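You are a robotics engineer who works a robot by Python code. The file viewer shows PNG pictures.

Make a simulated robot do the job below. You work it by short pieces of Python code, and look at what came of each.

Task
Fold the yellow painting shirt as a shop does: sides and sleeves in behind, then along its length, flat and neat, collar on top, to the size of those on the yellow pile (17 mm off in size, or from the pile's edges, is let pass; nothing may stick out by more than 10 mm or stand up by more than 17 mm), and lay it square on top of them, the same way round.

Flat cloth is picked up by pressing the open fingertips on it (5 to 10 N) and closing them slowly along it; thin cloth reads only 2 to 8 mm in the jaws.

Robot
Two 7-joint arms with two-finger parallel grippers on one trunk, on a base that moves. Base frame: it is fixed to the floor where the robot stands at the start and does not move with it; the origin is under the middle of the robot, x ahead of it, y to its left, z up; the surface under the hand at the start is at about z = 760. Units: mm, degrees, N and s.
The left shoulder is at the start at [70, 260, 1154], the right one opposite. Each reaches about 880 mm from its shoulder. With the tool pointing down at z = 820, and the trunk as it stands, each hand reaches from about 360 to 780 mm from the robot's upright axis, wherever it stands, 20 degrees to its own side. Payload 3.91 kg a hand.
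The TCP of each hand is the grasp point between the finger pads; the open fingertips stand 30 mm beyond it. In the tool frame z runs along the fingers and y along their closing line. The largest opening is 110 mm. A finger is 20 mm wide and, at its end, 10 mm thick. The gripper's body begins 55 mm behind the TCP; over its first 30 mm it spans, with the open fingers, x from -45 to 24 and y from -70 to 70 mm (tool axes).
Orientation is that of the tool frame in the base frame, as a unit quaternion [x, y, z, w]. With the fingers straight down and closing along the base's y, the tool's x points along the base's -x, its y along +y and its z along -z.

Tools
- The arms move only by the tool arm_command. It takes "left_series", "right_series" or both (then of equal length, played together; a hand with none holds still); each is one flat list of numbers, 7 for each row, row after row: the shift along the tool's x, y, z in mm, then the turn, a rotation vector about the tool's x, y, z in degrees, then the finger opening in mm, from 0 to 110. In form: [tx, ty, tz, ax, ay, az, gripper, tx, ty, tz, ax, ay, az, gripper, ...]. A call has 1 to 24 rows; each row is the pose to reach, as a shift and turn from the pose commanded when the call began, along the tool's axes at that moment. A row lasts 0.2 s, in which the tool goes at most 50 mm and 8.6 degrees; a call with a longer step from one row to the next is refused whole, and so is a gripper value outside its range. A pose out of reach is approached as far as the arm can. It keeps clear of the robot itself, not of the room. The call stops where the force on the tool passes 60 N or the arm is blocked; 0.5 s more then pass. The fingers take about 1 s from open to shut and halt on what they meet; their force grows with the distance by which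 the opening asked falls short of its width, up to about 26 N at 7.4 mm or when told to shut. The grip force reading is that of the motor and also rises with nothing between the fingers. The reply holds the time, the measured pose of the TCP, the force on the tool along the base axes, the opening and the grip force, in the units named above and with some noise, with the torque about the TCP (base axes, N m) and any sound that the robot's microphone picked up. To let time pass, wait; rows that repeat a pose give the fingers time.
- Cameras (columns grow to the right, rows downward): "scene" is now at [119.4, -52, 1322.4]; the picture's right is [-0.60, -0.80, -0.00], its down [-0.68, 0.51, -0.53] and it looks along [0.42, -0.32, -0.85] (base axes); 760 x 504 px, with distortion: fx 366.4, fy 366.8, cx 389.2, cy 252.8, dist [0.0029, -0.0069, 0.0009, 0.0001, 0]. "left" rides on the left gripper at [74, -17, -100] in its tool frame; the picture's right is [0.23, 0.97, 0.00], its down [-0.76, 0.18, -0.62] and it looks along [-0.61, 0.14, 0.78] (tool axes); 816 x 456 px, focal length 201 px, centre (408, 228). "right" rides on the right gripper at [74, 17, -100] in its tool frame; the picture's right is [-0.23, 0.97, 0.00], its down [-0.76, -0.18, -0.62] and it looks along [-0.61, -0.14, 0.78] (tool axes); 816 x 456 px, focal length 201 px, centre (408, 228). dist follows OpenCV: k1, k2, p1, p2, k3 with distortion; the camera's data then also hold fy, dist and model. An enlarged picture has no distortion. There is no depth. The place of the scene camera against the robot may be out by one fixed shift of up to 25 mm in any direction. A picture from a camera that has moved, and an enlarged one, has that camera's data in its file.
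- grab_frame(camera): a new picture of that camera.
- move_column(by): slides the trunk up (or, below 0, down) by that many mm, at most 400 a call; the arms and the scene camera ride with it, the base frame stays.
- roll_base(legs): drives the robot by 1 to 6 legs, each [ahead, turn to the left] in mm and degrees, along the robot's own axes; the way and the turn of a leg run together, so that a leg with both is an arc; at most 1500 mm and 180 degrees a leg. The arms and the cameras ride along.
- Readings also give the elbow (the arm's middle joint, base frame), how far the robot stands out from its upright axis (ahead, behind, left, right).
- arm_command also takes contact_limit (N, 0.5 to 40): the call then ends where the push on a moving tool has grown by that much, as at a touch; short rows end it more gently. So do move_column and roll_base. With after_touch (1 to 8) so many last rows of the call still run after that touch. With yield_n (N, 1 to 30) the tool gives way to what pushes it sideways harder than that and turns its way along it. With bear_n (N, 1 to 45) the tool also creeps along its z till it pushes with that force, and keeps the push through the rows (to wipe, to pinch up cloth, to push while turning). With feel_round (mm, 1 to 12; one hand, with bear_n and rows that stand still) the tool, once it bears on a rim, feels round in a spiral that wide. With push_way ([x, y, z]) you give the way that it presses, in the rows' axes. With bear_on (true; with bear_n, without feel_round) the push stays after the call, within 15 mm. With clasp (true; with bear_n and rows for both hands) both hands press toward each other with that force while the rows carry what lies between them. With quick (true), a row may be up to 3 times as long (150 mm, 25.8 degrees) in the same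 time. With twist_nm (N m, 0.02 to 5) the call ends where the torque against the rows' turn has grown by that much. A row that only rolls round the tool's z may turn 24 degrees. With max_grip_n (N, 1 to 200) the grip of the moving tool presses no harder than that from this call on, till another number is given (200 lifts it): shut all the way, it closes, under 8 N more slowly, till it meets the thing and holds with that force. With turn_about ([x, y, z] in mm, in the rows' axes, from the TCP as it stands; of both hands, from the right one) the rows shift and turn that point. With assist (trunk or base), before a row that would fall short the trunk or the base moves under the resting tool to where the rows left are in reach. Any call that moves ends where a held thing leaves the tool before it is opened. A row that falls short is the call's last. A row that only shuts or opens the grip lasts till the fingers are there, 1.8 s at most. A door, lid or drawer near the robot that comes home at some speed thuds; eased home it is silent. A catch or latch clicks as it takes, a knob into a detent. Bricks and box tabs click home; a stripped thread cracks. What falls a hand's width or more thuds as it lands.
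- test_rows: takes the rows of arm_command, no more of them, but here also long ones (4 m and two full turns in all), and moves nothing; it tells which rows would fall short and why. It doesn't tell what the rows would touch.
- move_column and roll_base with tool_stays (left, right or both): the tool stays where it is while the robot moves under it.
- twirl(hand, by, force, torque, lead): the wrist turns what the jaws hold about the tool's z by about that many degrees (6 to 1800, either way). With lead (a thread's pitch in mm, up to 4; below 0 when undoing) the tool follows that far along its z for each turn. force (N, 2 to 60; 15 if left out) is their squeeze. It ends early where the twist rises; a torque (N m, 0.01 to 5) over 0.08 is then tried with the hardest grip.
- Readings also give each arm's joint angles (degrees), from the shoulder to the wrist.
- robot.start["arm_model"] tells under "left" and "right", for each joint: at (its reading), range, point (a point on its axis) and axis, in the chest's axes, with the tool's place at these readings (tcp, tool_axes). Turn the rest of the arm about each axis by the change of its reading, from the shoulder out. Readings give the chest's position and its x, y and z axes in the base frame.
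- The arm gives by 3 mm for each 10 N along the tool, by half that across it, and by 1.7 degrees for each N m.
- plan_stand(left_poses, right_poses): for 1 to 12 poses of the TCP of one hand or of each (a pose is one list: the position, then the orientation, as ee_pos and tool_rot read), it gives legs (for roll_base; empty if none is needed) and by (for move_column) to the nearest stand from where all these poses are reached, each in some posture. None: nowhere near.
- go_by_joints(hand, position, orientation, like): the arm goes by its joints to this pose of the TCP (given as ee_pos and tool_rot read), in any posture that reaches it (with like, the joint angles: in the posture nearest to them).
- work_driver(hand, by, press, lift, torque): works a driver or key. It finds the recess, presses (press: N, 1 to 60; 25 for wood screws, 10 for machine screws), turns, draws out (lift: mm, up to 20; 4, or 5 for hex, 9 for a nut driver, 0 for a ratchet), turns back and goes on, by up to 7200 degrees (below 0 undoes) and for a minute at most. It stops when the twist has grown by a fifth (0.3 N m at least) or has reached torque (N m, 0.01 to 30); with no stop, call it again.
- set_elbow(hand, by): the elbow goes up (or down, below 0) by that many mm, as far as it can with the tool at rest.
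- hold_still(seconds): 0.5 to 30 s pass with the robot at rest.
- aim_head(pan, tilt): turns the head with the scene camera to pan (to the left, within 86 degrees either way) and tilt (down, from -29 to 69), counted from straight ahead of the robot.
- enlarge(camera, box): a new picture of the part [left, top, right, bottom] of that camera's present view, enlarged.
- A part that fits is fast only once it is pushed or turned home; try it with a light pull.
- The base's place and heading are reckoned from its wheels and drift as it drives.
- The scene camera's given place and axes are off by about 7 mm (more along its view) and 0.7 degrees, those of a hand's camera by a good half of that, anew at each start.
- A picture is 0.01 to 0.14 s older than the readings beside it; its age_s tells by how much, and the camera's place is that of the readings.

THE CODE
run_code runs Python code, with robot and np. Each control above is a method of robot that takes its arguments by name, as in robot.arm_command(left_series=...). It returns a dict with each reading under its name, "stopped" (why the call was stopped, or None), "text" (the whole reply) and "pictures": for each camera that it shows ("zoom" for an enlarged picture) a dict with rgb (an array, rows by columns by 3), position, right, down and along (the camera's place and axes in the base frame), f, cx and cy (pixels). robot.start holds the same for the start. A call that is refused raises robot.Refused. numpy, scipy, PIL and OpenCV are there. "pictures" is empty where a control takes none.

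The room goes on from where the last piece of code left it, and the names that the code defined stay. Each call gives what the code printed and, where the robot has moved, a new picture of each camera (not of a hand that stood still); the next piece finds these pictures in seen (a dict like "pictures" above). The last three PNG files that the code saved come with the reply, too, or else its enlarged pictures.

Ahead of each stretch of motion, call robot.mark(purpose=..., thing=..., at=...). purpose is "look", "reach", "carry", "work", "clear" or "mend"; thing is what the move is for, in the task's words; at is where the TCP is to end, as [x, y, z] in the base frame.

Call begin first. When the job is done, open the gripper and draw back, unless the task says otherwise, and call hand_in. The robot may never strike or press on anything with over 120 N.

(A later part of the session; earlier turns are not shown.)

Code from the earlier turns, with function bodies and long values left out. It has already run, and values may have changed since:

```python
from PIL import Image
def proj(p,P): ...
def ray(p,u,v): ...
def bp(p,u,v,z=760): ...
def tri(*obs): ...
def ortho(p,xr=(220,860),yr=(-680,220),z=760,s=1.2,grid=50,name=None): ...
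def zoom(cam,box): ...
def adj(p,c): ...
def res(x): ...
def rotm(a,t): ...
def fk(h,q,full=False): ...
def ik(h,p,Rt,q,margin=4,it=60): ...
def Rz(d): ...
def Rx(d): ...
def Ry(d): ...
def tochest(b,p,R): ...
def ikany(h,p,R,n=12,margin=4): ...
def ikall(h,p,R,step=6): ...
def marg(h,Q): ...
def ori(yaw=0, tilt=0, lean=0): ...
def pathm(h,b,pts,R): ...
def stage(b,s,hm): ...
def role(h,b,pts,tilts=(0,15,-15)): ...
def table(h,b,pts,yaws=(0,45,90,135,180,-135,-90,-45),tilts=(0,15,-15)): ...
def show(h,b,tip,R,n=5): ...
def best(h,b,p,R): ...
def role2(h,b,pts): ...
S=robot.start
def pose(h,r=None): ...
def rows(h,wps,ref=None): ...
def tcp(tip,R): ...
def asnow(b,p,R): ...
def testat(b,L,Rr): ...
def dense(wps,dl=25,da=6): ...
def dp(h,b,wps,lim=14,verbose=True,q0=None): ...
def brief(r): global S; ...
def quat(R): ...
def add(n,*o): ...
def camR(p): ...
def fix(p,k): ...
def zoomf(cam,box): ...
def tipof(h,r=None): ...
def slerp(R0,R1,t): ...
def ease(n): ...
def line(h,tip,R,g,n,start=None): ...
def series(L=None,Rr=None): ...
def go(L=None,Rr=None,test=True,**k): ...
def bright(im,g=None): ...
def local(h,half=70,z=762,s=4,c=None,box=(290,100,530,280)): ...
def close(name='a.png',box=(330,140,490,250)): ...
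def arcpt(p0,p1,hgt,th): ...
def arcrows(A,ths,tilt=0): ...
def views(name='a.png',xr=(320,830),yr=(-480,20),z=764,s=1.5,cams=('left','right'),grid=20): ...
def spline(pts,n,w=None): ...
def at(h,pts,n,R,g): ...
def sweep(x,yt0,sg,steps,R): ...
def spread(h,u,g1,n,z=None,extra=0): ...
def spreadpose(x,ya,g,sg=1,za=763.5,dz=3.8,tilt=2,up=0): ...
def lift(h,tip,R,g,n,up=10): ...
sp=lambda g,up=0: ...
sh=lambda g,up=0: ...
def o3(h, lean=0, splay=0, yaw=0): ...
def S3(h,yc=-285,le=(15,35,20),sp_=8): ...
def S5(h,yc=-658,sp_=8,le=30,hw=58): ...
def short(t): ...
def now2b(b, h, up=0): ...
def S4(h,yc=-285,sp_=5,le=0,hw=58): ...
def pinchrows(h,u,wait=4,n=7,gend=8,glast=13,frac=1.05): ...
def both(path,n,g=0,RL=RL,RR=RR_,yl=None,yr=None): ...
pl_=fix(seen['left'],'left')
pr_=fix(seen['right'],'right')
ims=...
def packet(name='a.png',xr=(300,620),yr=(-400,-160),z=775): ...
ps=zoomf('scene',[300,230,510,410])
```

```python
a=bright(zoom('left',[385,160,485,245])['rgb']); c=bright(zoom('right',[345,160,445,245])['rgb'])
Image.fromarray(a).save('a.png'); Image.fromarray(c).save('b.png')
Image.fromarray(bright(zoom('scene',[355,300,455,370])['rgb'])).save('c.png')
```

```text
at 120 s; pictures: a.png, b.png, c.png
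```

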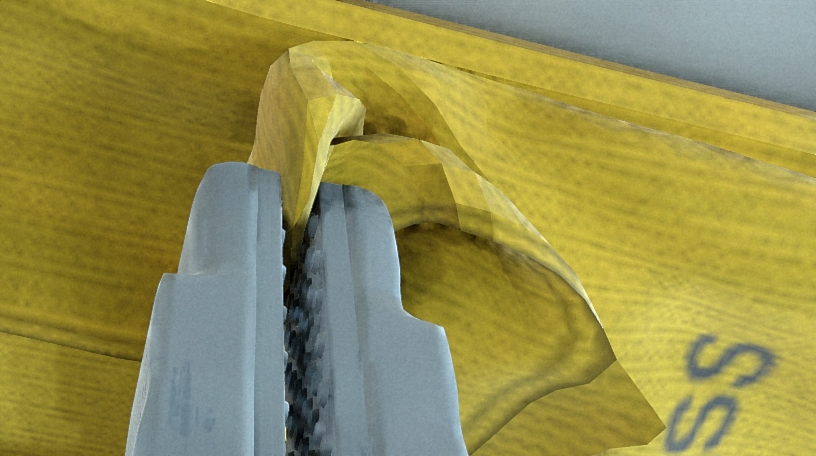

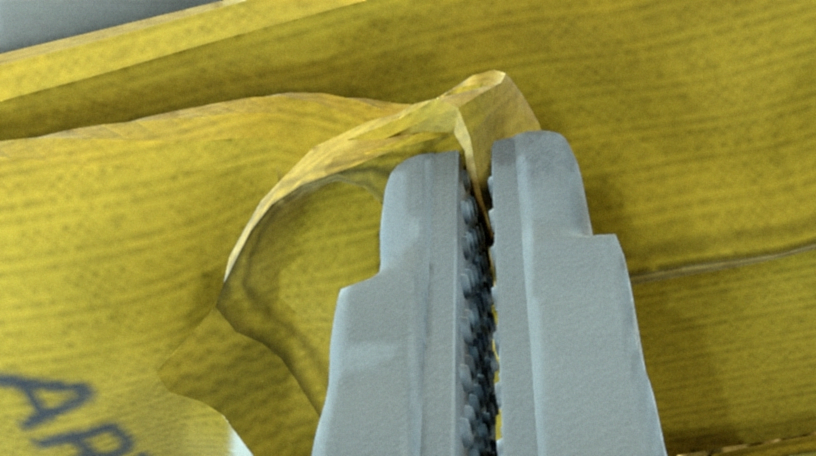

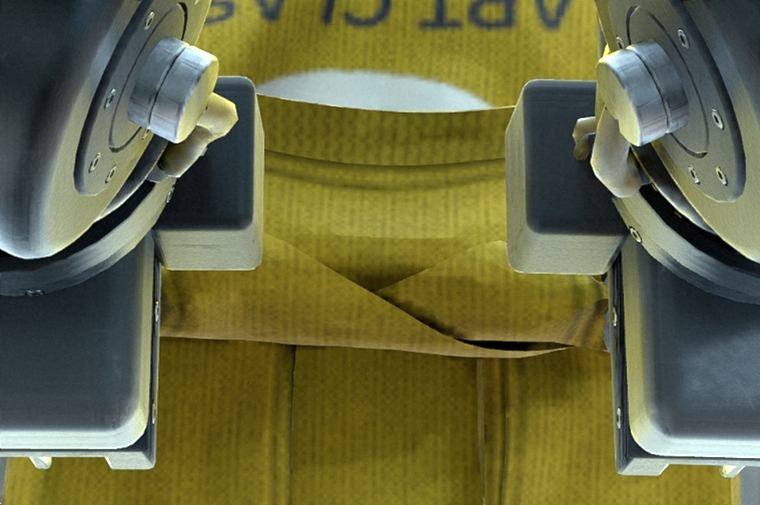

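```python
robot.mark(purpose='work',thing='smooth out the turned-back collar',at=[500,-280,845])
def lean3(h,lam,sp_=3): return o3(h,-lam,sp_)   # fingers point toward the robot: the far finger is the lower one
seq=[(421,791,0,0),(417,788,16,0),(411,788,30,0),(411,788,30,0),(412,802,30,0),(425,818,28,2),(455,824,22,4),(485,821,16,6),(500,816,14,8)]
ys=[0,0,0,0,0,2,6,10,12]
go([((x,-212-d,z),lean3('left',l),g) for (x,z,g,l),d in zip(seq,ys)],[((x,-346+d,z),lean3('right',l),g) for (x,z,g,l),d in zip(seq,ys)])
ims=[bright(ortho(zoomf(h,bx),xr=(320,600),yr=(-400,-160),z=780,s=2.6,grid=20)) for h,bx in(('left',[200,70,560,280]),('right',[260,70,620,280]))]
Image.fromarray(np.hstack(ims)).save('a.png')
ps=zoomf('scene',[320,250,490,410]); Image.fromarray(bright(ps['rgb'])).save('b.png')
close('c.png',box=(250,90,570,280))
```

```text
t 122.9 stop: None base [138.7, -265.0, -0.0] chest z 1288.4
  left tip [ 500.6 -223.1  816.6] z-ax [-0.13 -0.05 -0.99] y-ax [ 0.99  0.   -0.13] F [-0.3, 0.0, 0.0] open 15.6 grip 0.1 q [80, 5, -117, 105, -62, -9, 98]
  right tip [ 499.8 -334.4  815.8] z-ax [-0.14  0.05 -0.99] y-ax [-0.99 -0.01  0.14] F [0.2, 0.4, -0.2] open 12.8 grip 0.1 q [80, 9, -117, 108, -62, -10, 96]
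["left joints allow a turn about the tool's z of: [280.0, -80.0]", "right joints allow a turn about the tool's z of: [80.0, -270.0]"]
at 123 s; pictures: scene, right, left, a.png, b.png, c.png
```

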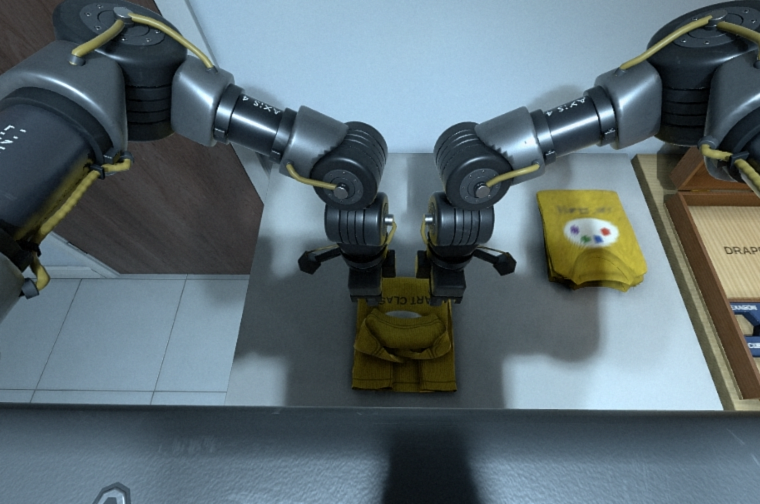

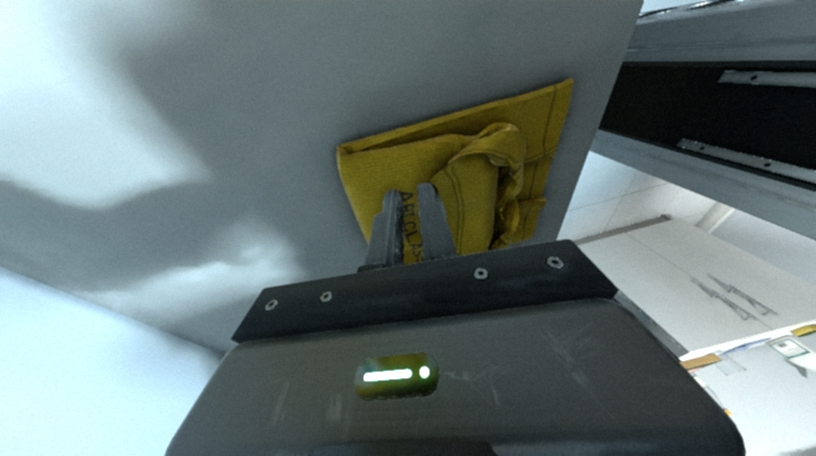

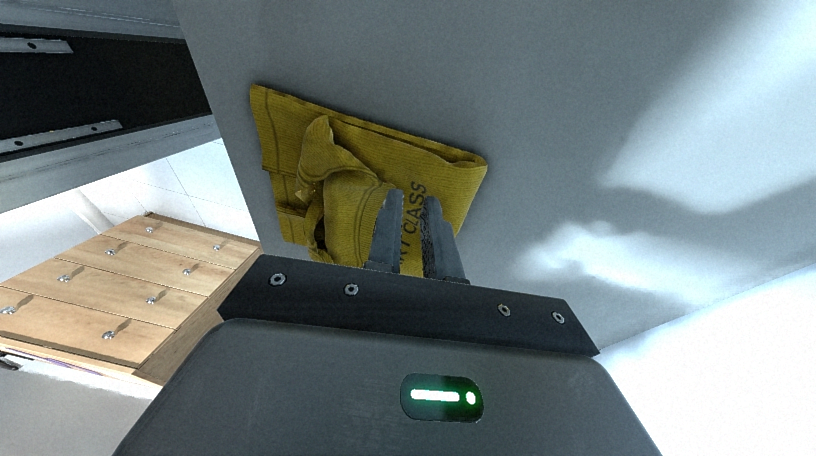

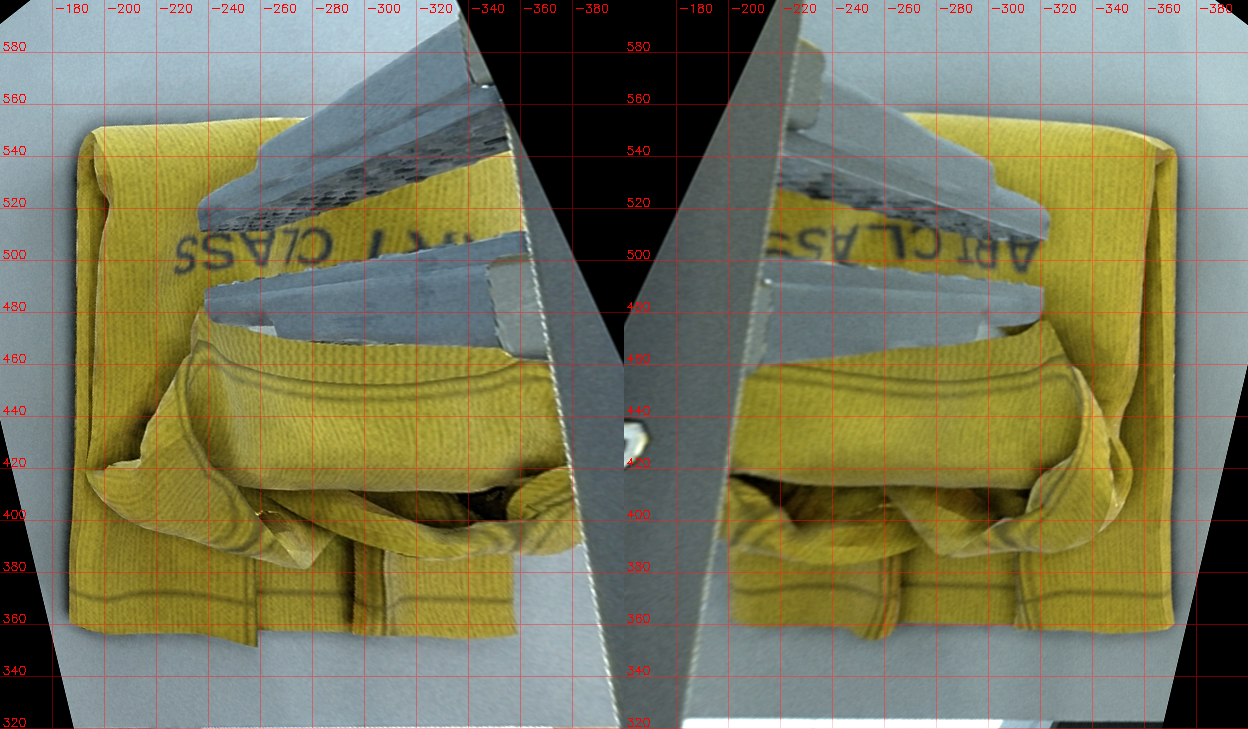

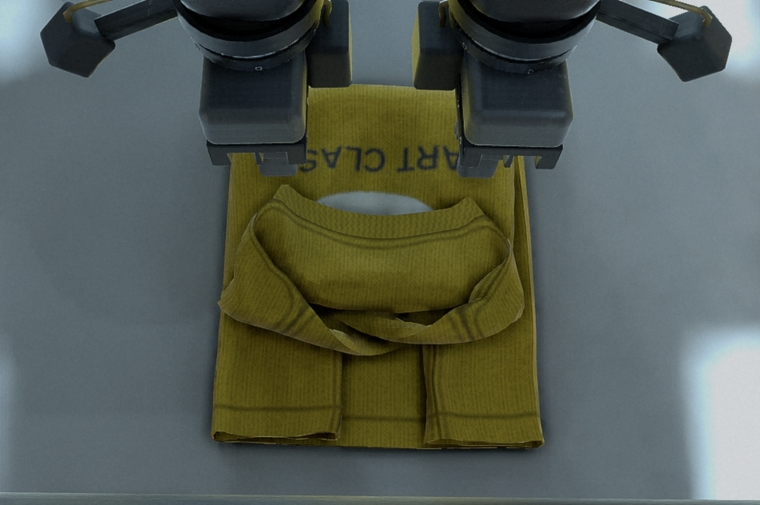

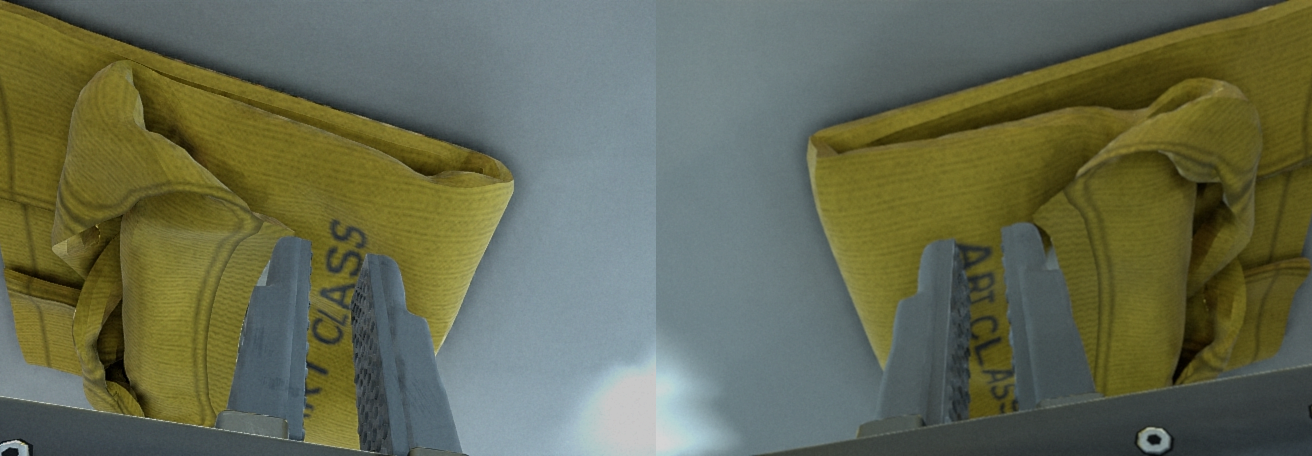

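```python
def cs(h,xa,g,y,za=767,dz=6.0,up=0,sp_=7):
    lam=np.arcsin(min(0.21,dz/(g+9)))
    return (np.array([xa-g/2*np.cos(lam),y,za+(g/2+8)*np.sin(lam)+up+1.0]),o3(h,-np.degrees(lam),sp_),float(g))
def csrows(h,xa,y):
    return line(h,*cs(h,xa,12,y,up=22),2)+[cs(h,xa,12,y,up=u) for u in(11,3,0,0)]+[cs(h,xa,g,y) for g in(17,22,28)]
go(csrows('left',490,-228),csrows('right',487,-330))
def look3(z=778):
    ps=zoomf('scene',[320,250,490,410]); Image.fromarray(bright(ps['rgb'])).save('b.png')
    close('c.png',box=(250,90,570,280))
look3()
```

```text
t 125.2 stop: None base [138.8, -265.0, -0.0] chest z 1288.3
  left tip [ 477.  -228.1  772.7] z-ax [-0.16 -0.13 -0.98] y-ax [ 0.99  0.01 -0.16] F [0.9, 0.0, 3.3] open 28.0 grip 0.0 q [73, 8, -118, 103, -56, -14, 92]
  right tip [ 474.2 -329.   773. ] z-ax [-0.15  0.13 -0.98] y-ax [-0.99  0.01  0.15] F [1.3, -0.2, 3.4] open 28.4 grip 0.0 q [73, 12, -118, 106, -56, -16, 92]
["left joints allow a turn about the tool's z of: [270.0, -90.0]", "right joints allow a turn about the tool's z of: [90.0, -270.0]"]
at 127 s; pictures: scene, right, left, b.png, c.png
```

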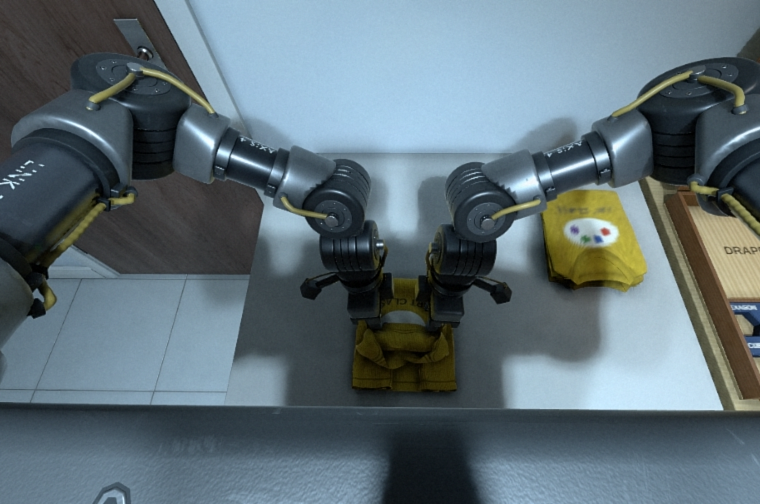

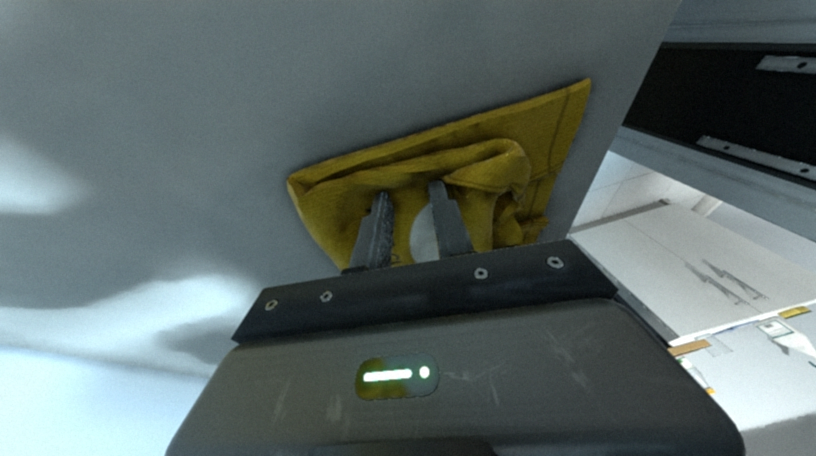

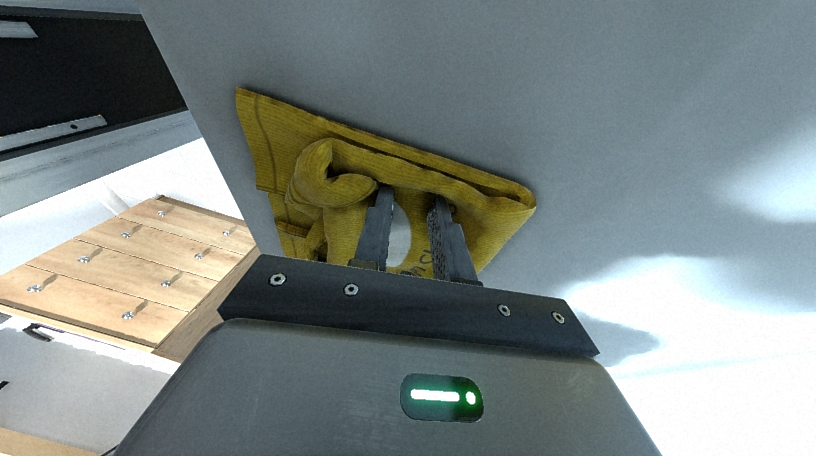

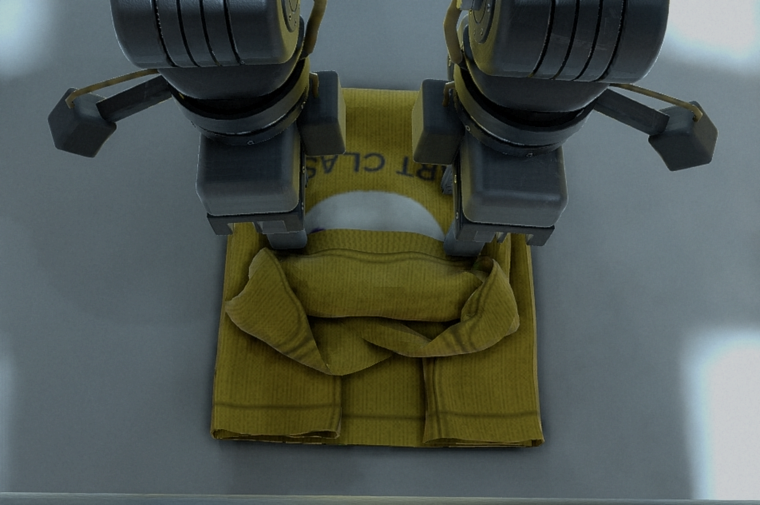

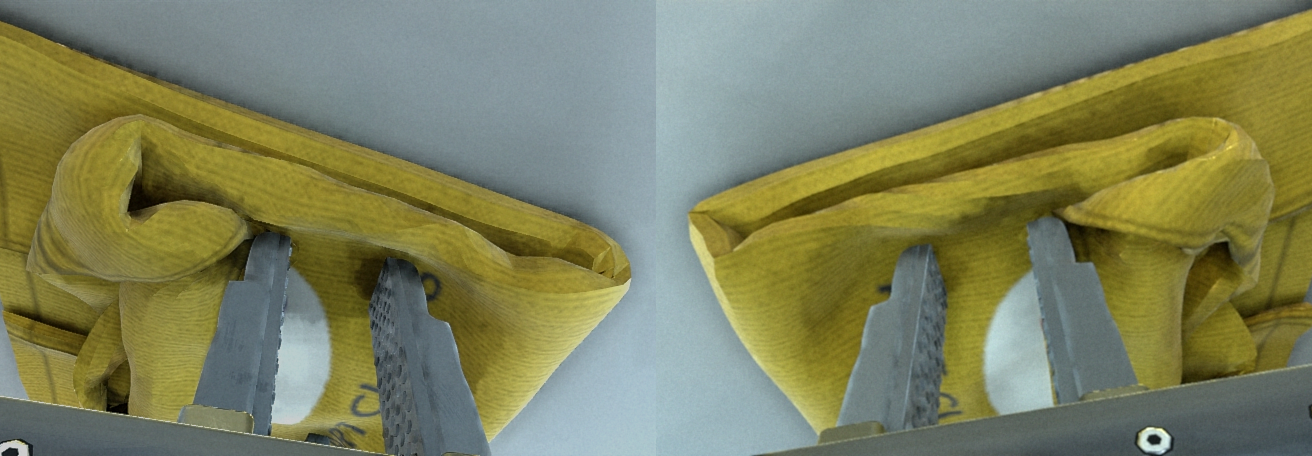

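```python
gs=(34,41,48,55,62,69,75)
go([cs('left',490,g,-228,up=-0.5) for g in gs],[cs('right',487,g,-330,up=-0.5) for g in gs]); look3()
```

```text
t 129.3 stop: None base [138.8, -265.0, -0.0] chest z 1287.8
  left tip [ 452.8 -228.2  771.4] z-ax [-0.07 -0.12 -0.99] y-ax [ 1.   -0.01 -0.07] F [1.7, -0.6, 5.3] open 74.8 grip 0.3 q [72, 5, -120, 110, -57, -24, 99]
  right tip [ 450.4 -330.4  772. ] z-ax [-0.07  0.12 -0.99] y-ax [-1.   -0.    0.07] F [2.4, -0.1, 5.6] open 75.2 grip 0.6 q [72, 10, -120, 113, -57, -26, 98]
["left joints allow a turn about the tool's z of: [280.0, -80.0]", "right joints allow a turn about the tool's z of: [80.0, -270.0]"]
at 129 s; pictures: scene, right, left, b.png, c.png
```

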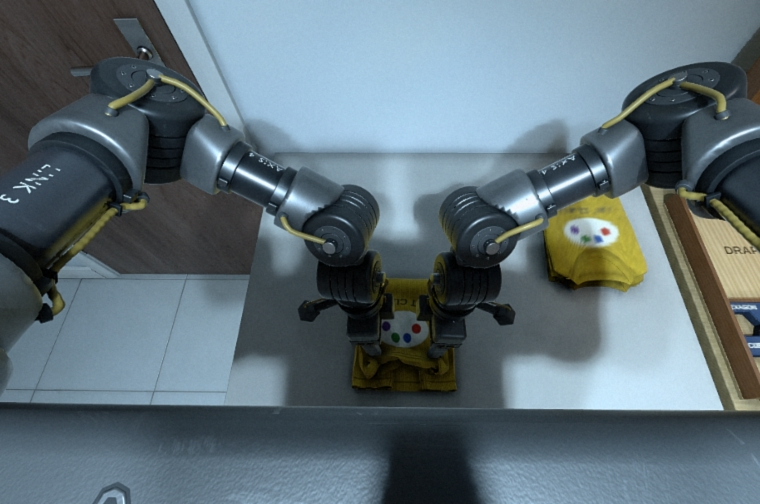

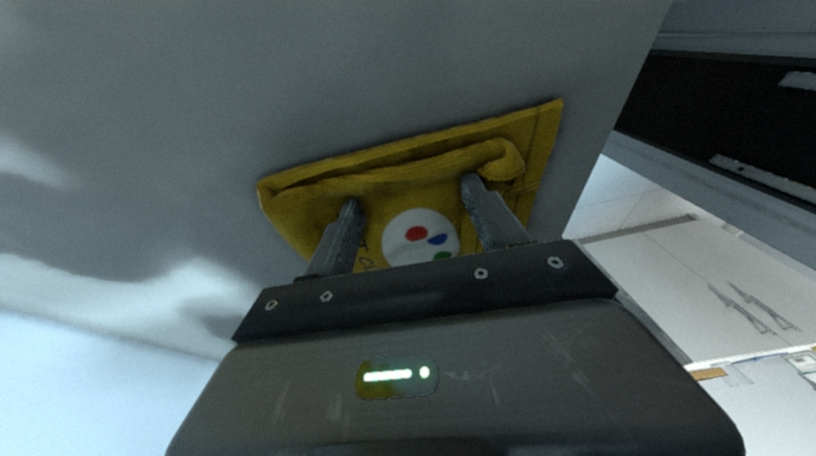

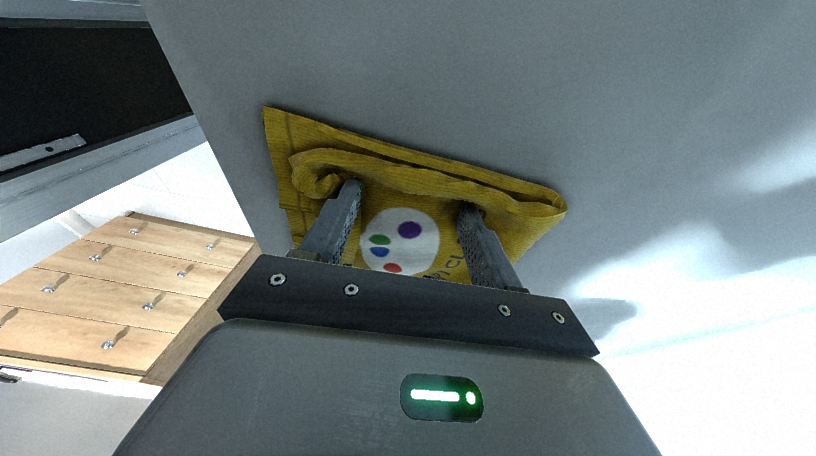

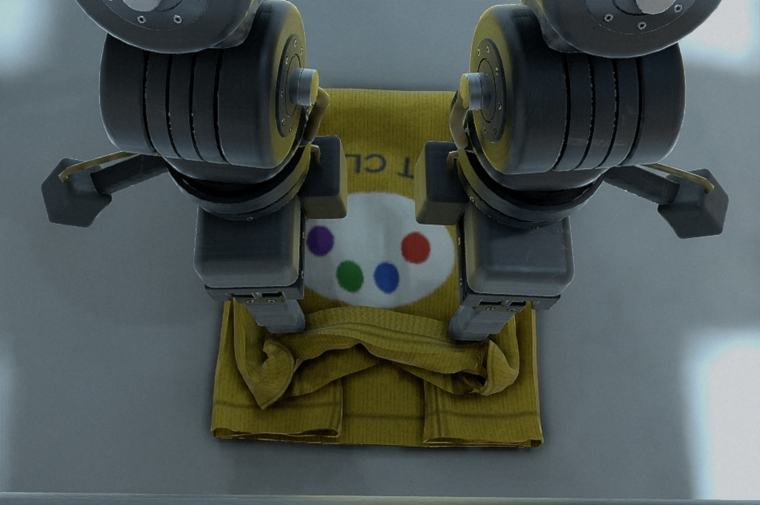

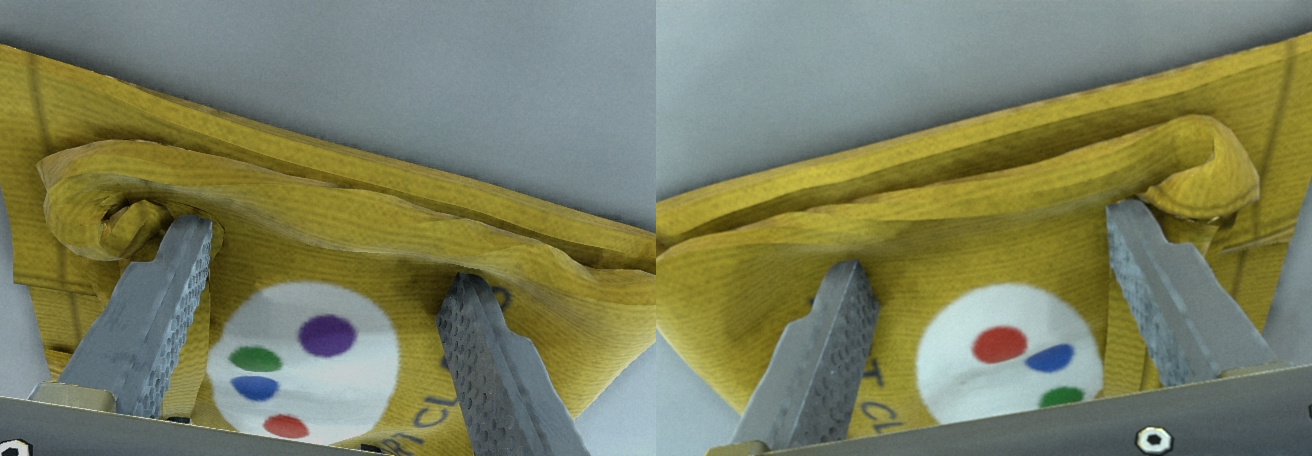

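```python
print(S['t'],S['left_opening'],S['right_opening'])
gs=(81,87,93,99,105,110)
go([cs('left',490,g,-228,up=-0.5) for g in gs],[cs('right',487,g,-330,up=-0.5) for g in gs]); look3()
```

```text
129.3 74.8 75.2
t 131.1 stop: None base [138.8, -265.0, -0.0] chest z 1287.8
  left tip [ 435.2 -228.5  771.3] z-ax [-0.05 -0.12 -0.99] y-ax [ 1.    0.   -0.05] F [1.7, -0.5, 5.5] open 109.6 grip 0.0 q [72, 4, -121, 112, -58, -28, 104]
  right tip [ 432.6 -330.   771. ] z-ax [-0.04  0.12 -0.99] y-ax [-1.    0.    0.04] F [2.6, 0.9, 8.3] open 110.0 grip 0.0 q [71, 9, -121, 116, -58, -31, 102]
["left joints allow a turn about the tool's z of: [280.0, -70.0]", "right joints allow a turn about the tool's z of: [70.0, -280.0]"]
at 133 s; pictures: scene, right, left, b.png, c.png
```

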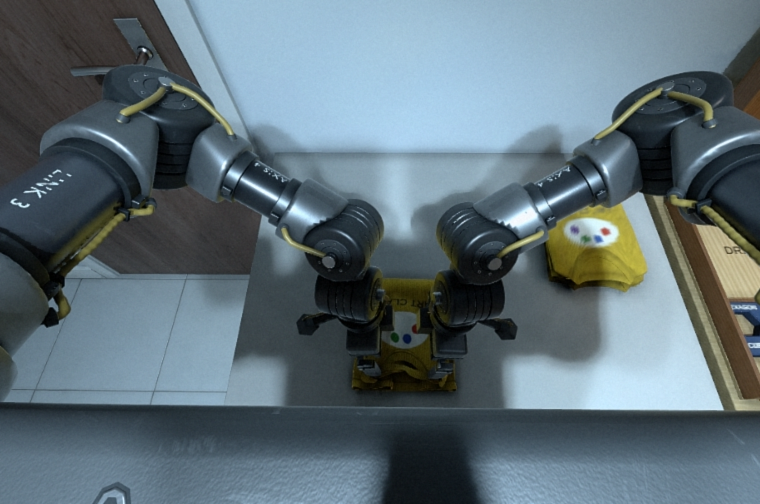

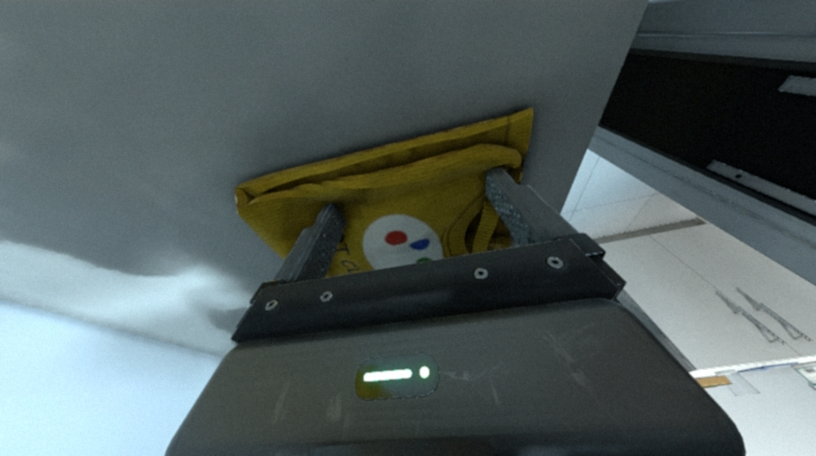

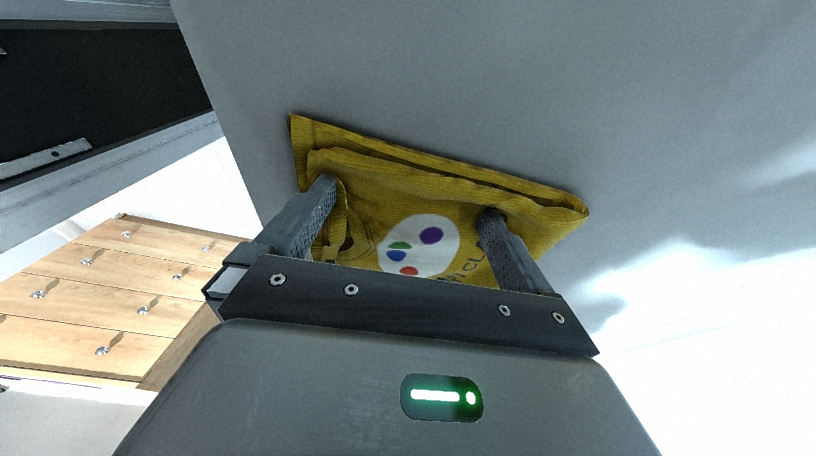

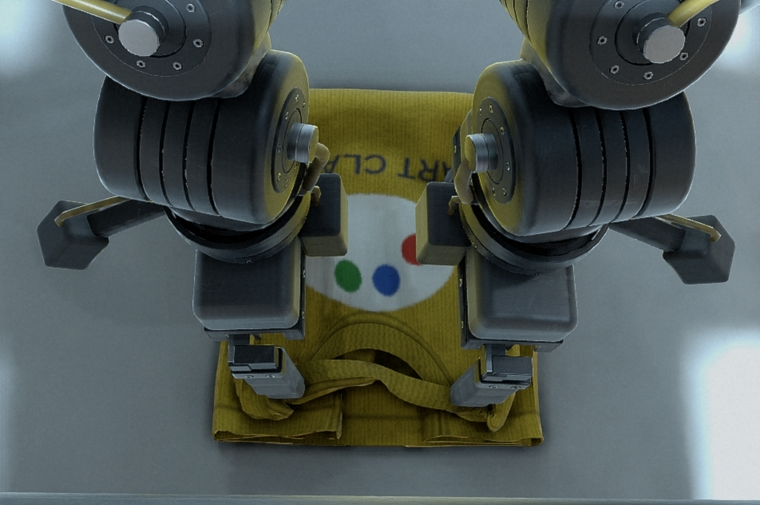

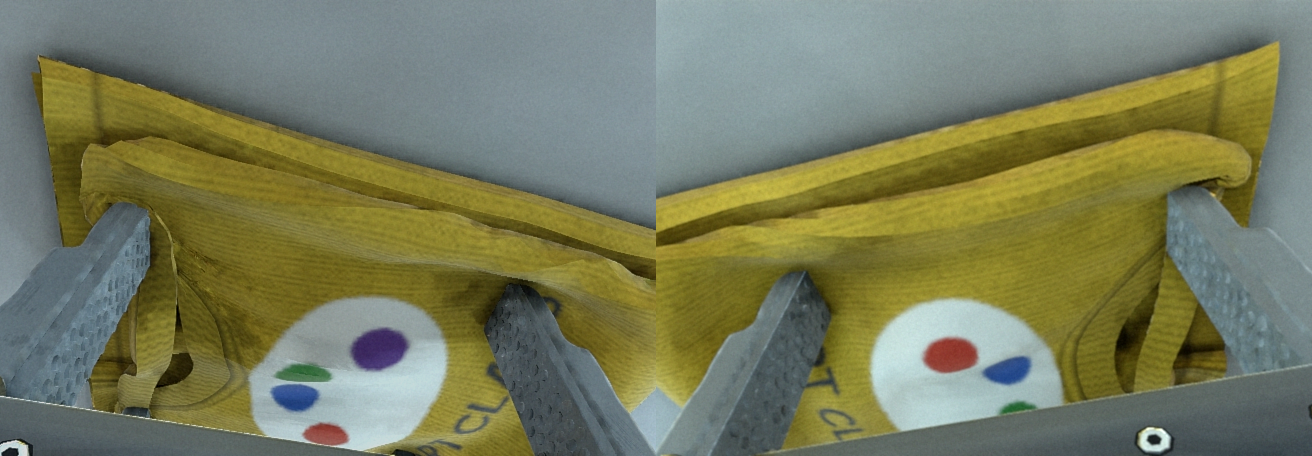

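```python
print(S['t'])
def reset(h,xa0,xa1,y):
    return [cs(h,xa0,110,y,up=8),cs(h,xa0,110,y,up=22),cs(h,xa0-18,92,y,up=30),cs(h,xa0-42,70,y,up=31),cs(h,xa1,50,y,up=28)]
go(reset('left',490,436,-228),reset('right',487,433,-330))
ps=zoomf('scene',[335,320,475,410]); Image.fromarray(bright(ps['rgb'])).save('b.png')
close('c.png',box=(280,90,540,270))
ims=[bright(ortho(zoomf(h,bx),xr=(300,480),yr=(-400,-160),z=777,s=2.6,grid=20)) for h,bx in(('left',[260,90,540,270]),('right',[280,90,560,270]))]
Image.fromarray(np.hstack(ims)).save('a.png')
```

```text
131.1
t 134.1 stop: None base [138.7, -265.0, -0.0] chest z 1287.9
  left tip [ 409.8 -227.2  797.6] z-ax [-0.11 -0.12 -0.99] y-ax [ 0.99  0.   -0.11] F [0.1, 0.3, -0.3] open 50.0 grip 0.1 q [74, 4, -120, 118, -60, -25, 110]
  right tip [ 406.5 -330.3  797.4] z-ax [-0.11  0.12 -0.99] y-ax [-0.99  0.    0.11] F [0.1, 0.1, -0.2] open 50.0 grip 0.0 q [73, 8, -119, 121, -61, -27, 108]
["left joints allow a turn about the tool's z of: [290.0, -60.0]", "right joints allow a turn about the tool's z of: [60.0, -280.0]"]
at 134 s; pictures: scene, right, left, b.png, c.png, a.png
```

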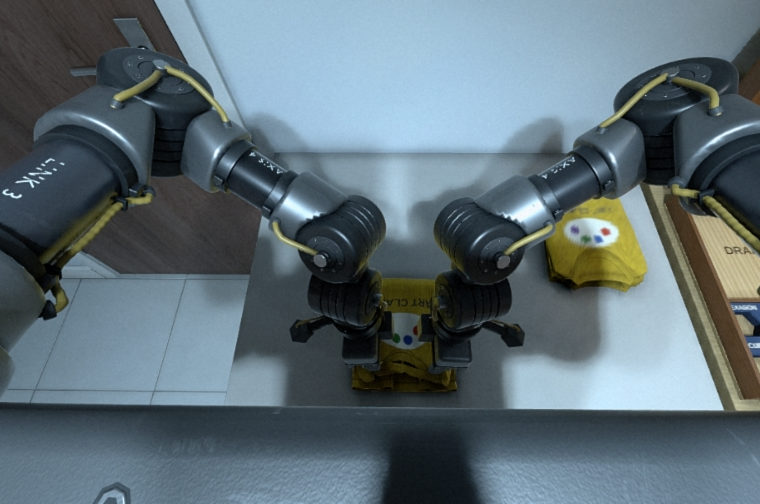

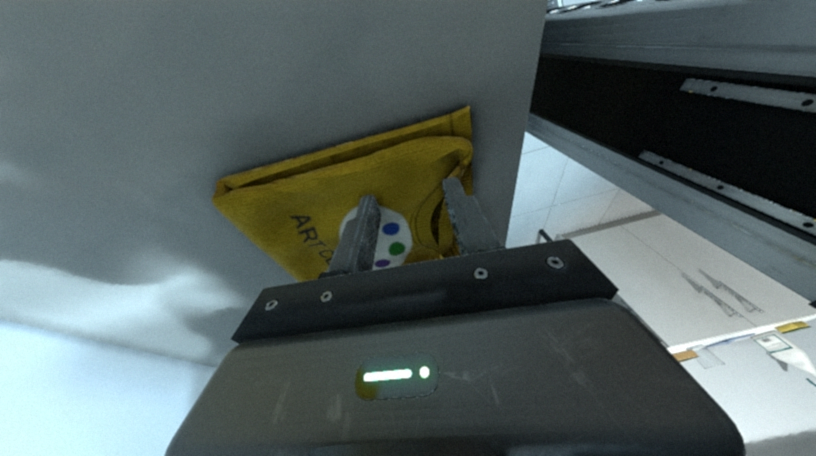

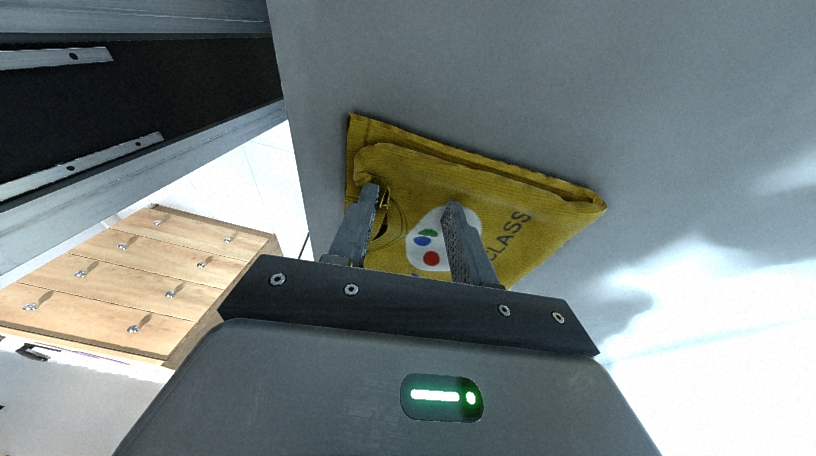

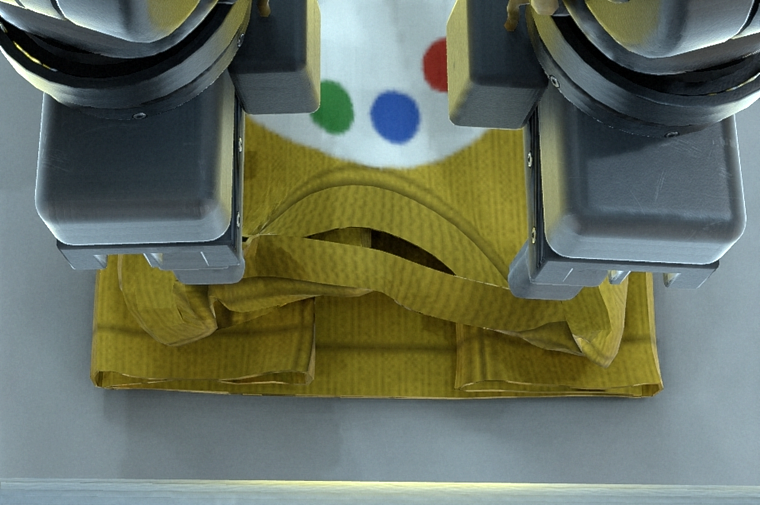

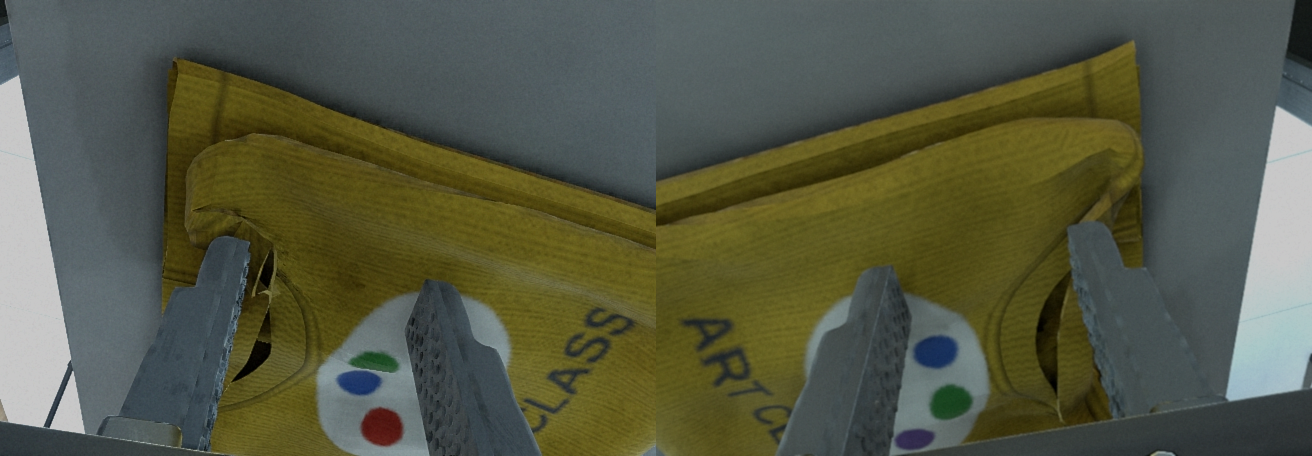

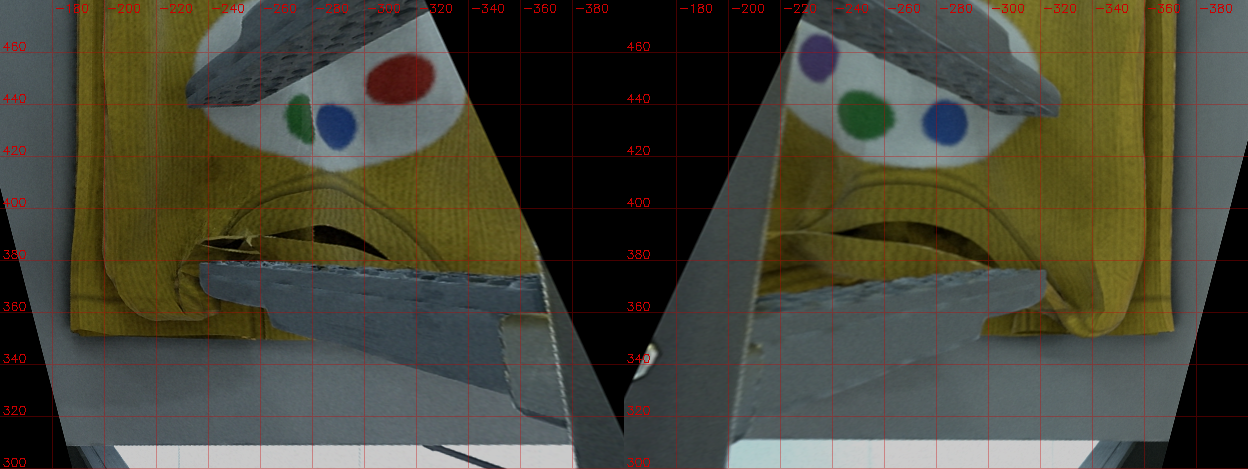

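```python
def cs2(h,xa,y,g,up=0): return cs(h,xa,g,y,za=766.5,dz=4.2,up=up)
def rows2(h,xa,y): return [cs2(h,xa,y,g,u) for g,u in((46,24),(42,14),(42,5),(42,0),(42,0))]+[cs2(h,xa,y,g) for g in(49,56,63,70,77,84,91,98,104,110)]
go(rows2('left',433,-230),rows2('right',431,-328))
ps=zoomf('scene',[335,320,475,410]); Image.fromarray(bright(ps['rgb'])).save('b.png')
close('c.png',box=(260,90,560,280))
```

```text
t 137.6 stop: None base [138.8, -265.0, -0.0] chest z 1287.9
  left tip [ 379.7 -230.2  770.8] z-ax [-0.02 -0.13 -0.99] y-ax [ 1.   -0.   -0.02] F [1.7, -0.1, 4.8] open 110.0 grip 0.0 q [68, 0, -124, 119, -62, -37, 115]
  right tip [ 378.2 -327.9  771.2] z-ax [-0.02  0.13 -0.99] y-ax [-1.   -0.    0.02] F [2.0, 0.8, 6.9] open 110.0 grip 0.1 q [68, 4, -124, 122, -63, -40, 113]
["left joints allow a turn about the tool's z of: [290.0, -60.0]", "right joints allow a turn about the tool's z of: [60.0, -290.0]"]
at 138 s; pictures: scene, right, left, b.png, c.png
```

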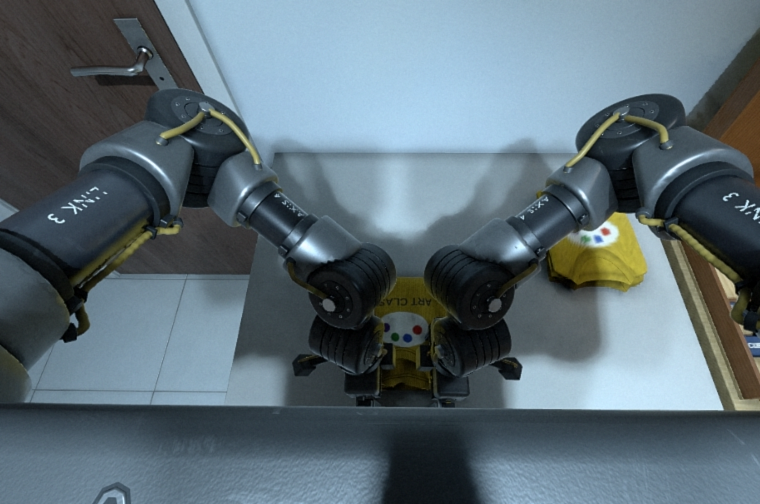

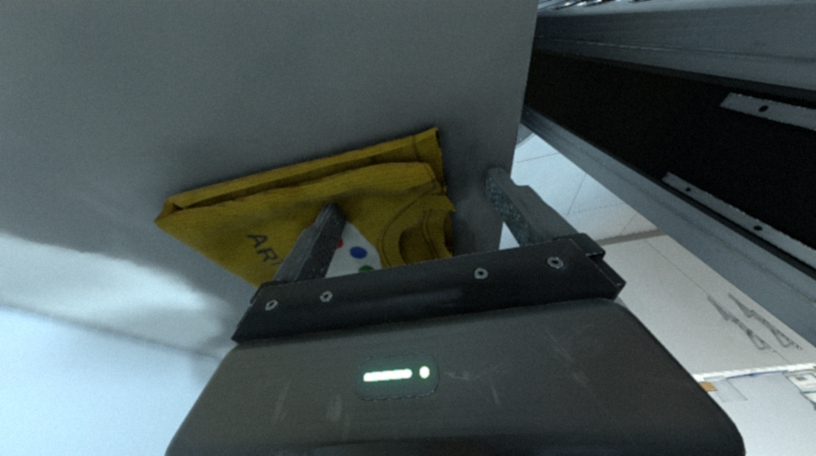

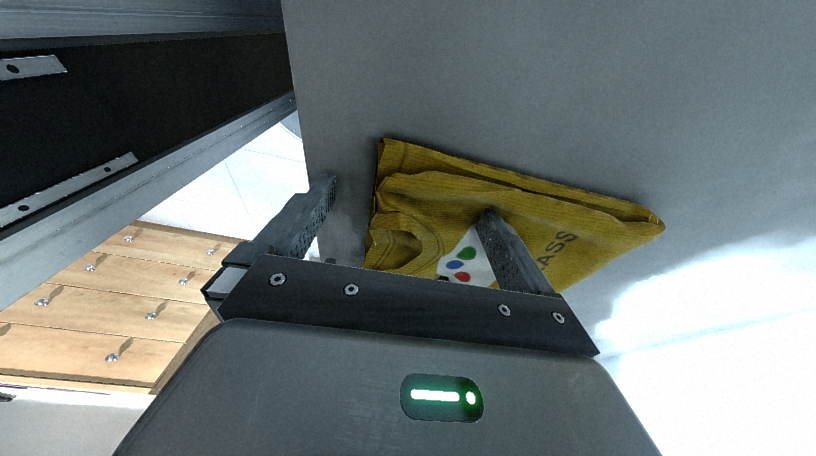

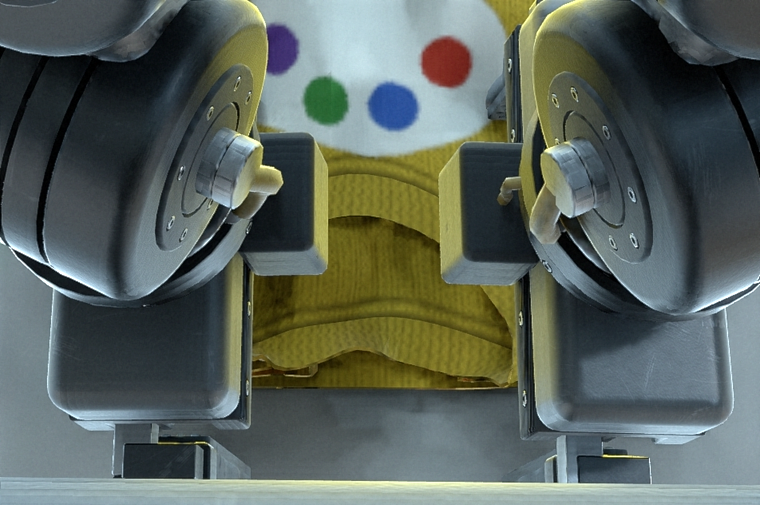

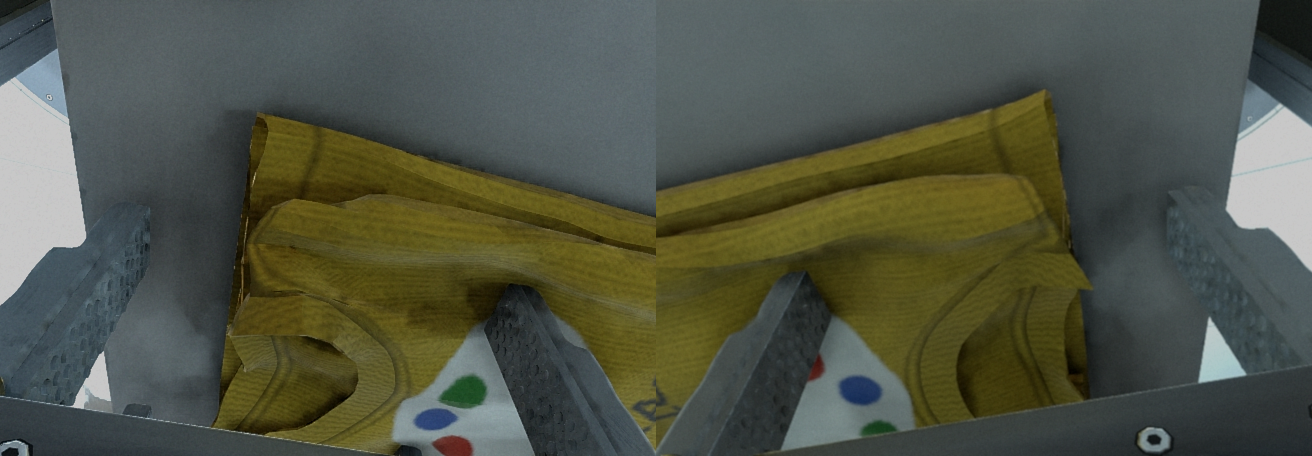

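```python
qa=zoomf('left',[280,100,690,320]); qb=zoomf('right',[130,100,540,320])
Image.fromarray(np.hstack([bright(ortho(p,xr=(290,600),yr=(-400,-160),z=774,s=2.6,grid=20)) for p in(qa,qb)])).save('a.png')
qc=zoomf('left',[340,125,480,275]); qd=zoomf('right',[350,115,490,265])
Image.fromarray(bright(qc['rgb'])).save('b.png'); Image.fromarray(bright(qd['rgb'])).save('c.png')
```

```text
at 138 s; pictures: a.png, b.png, c.png
```

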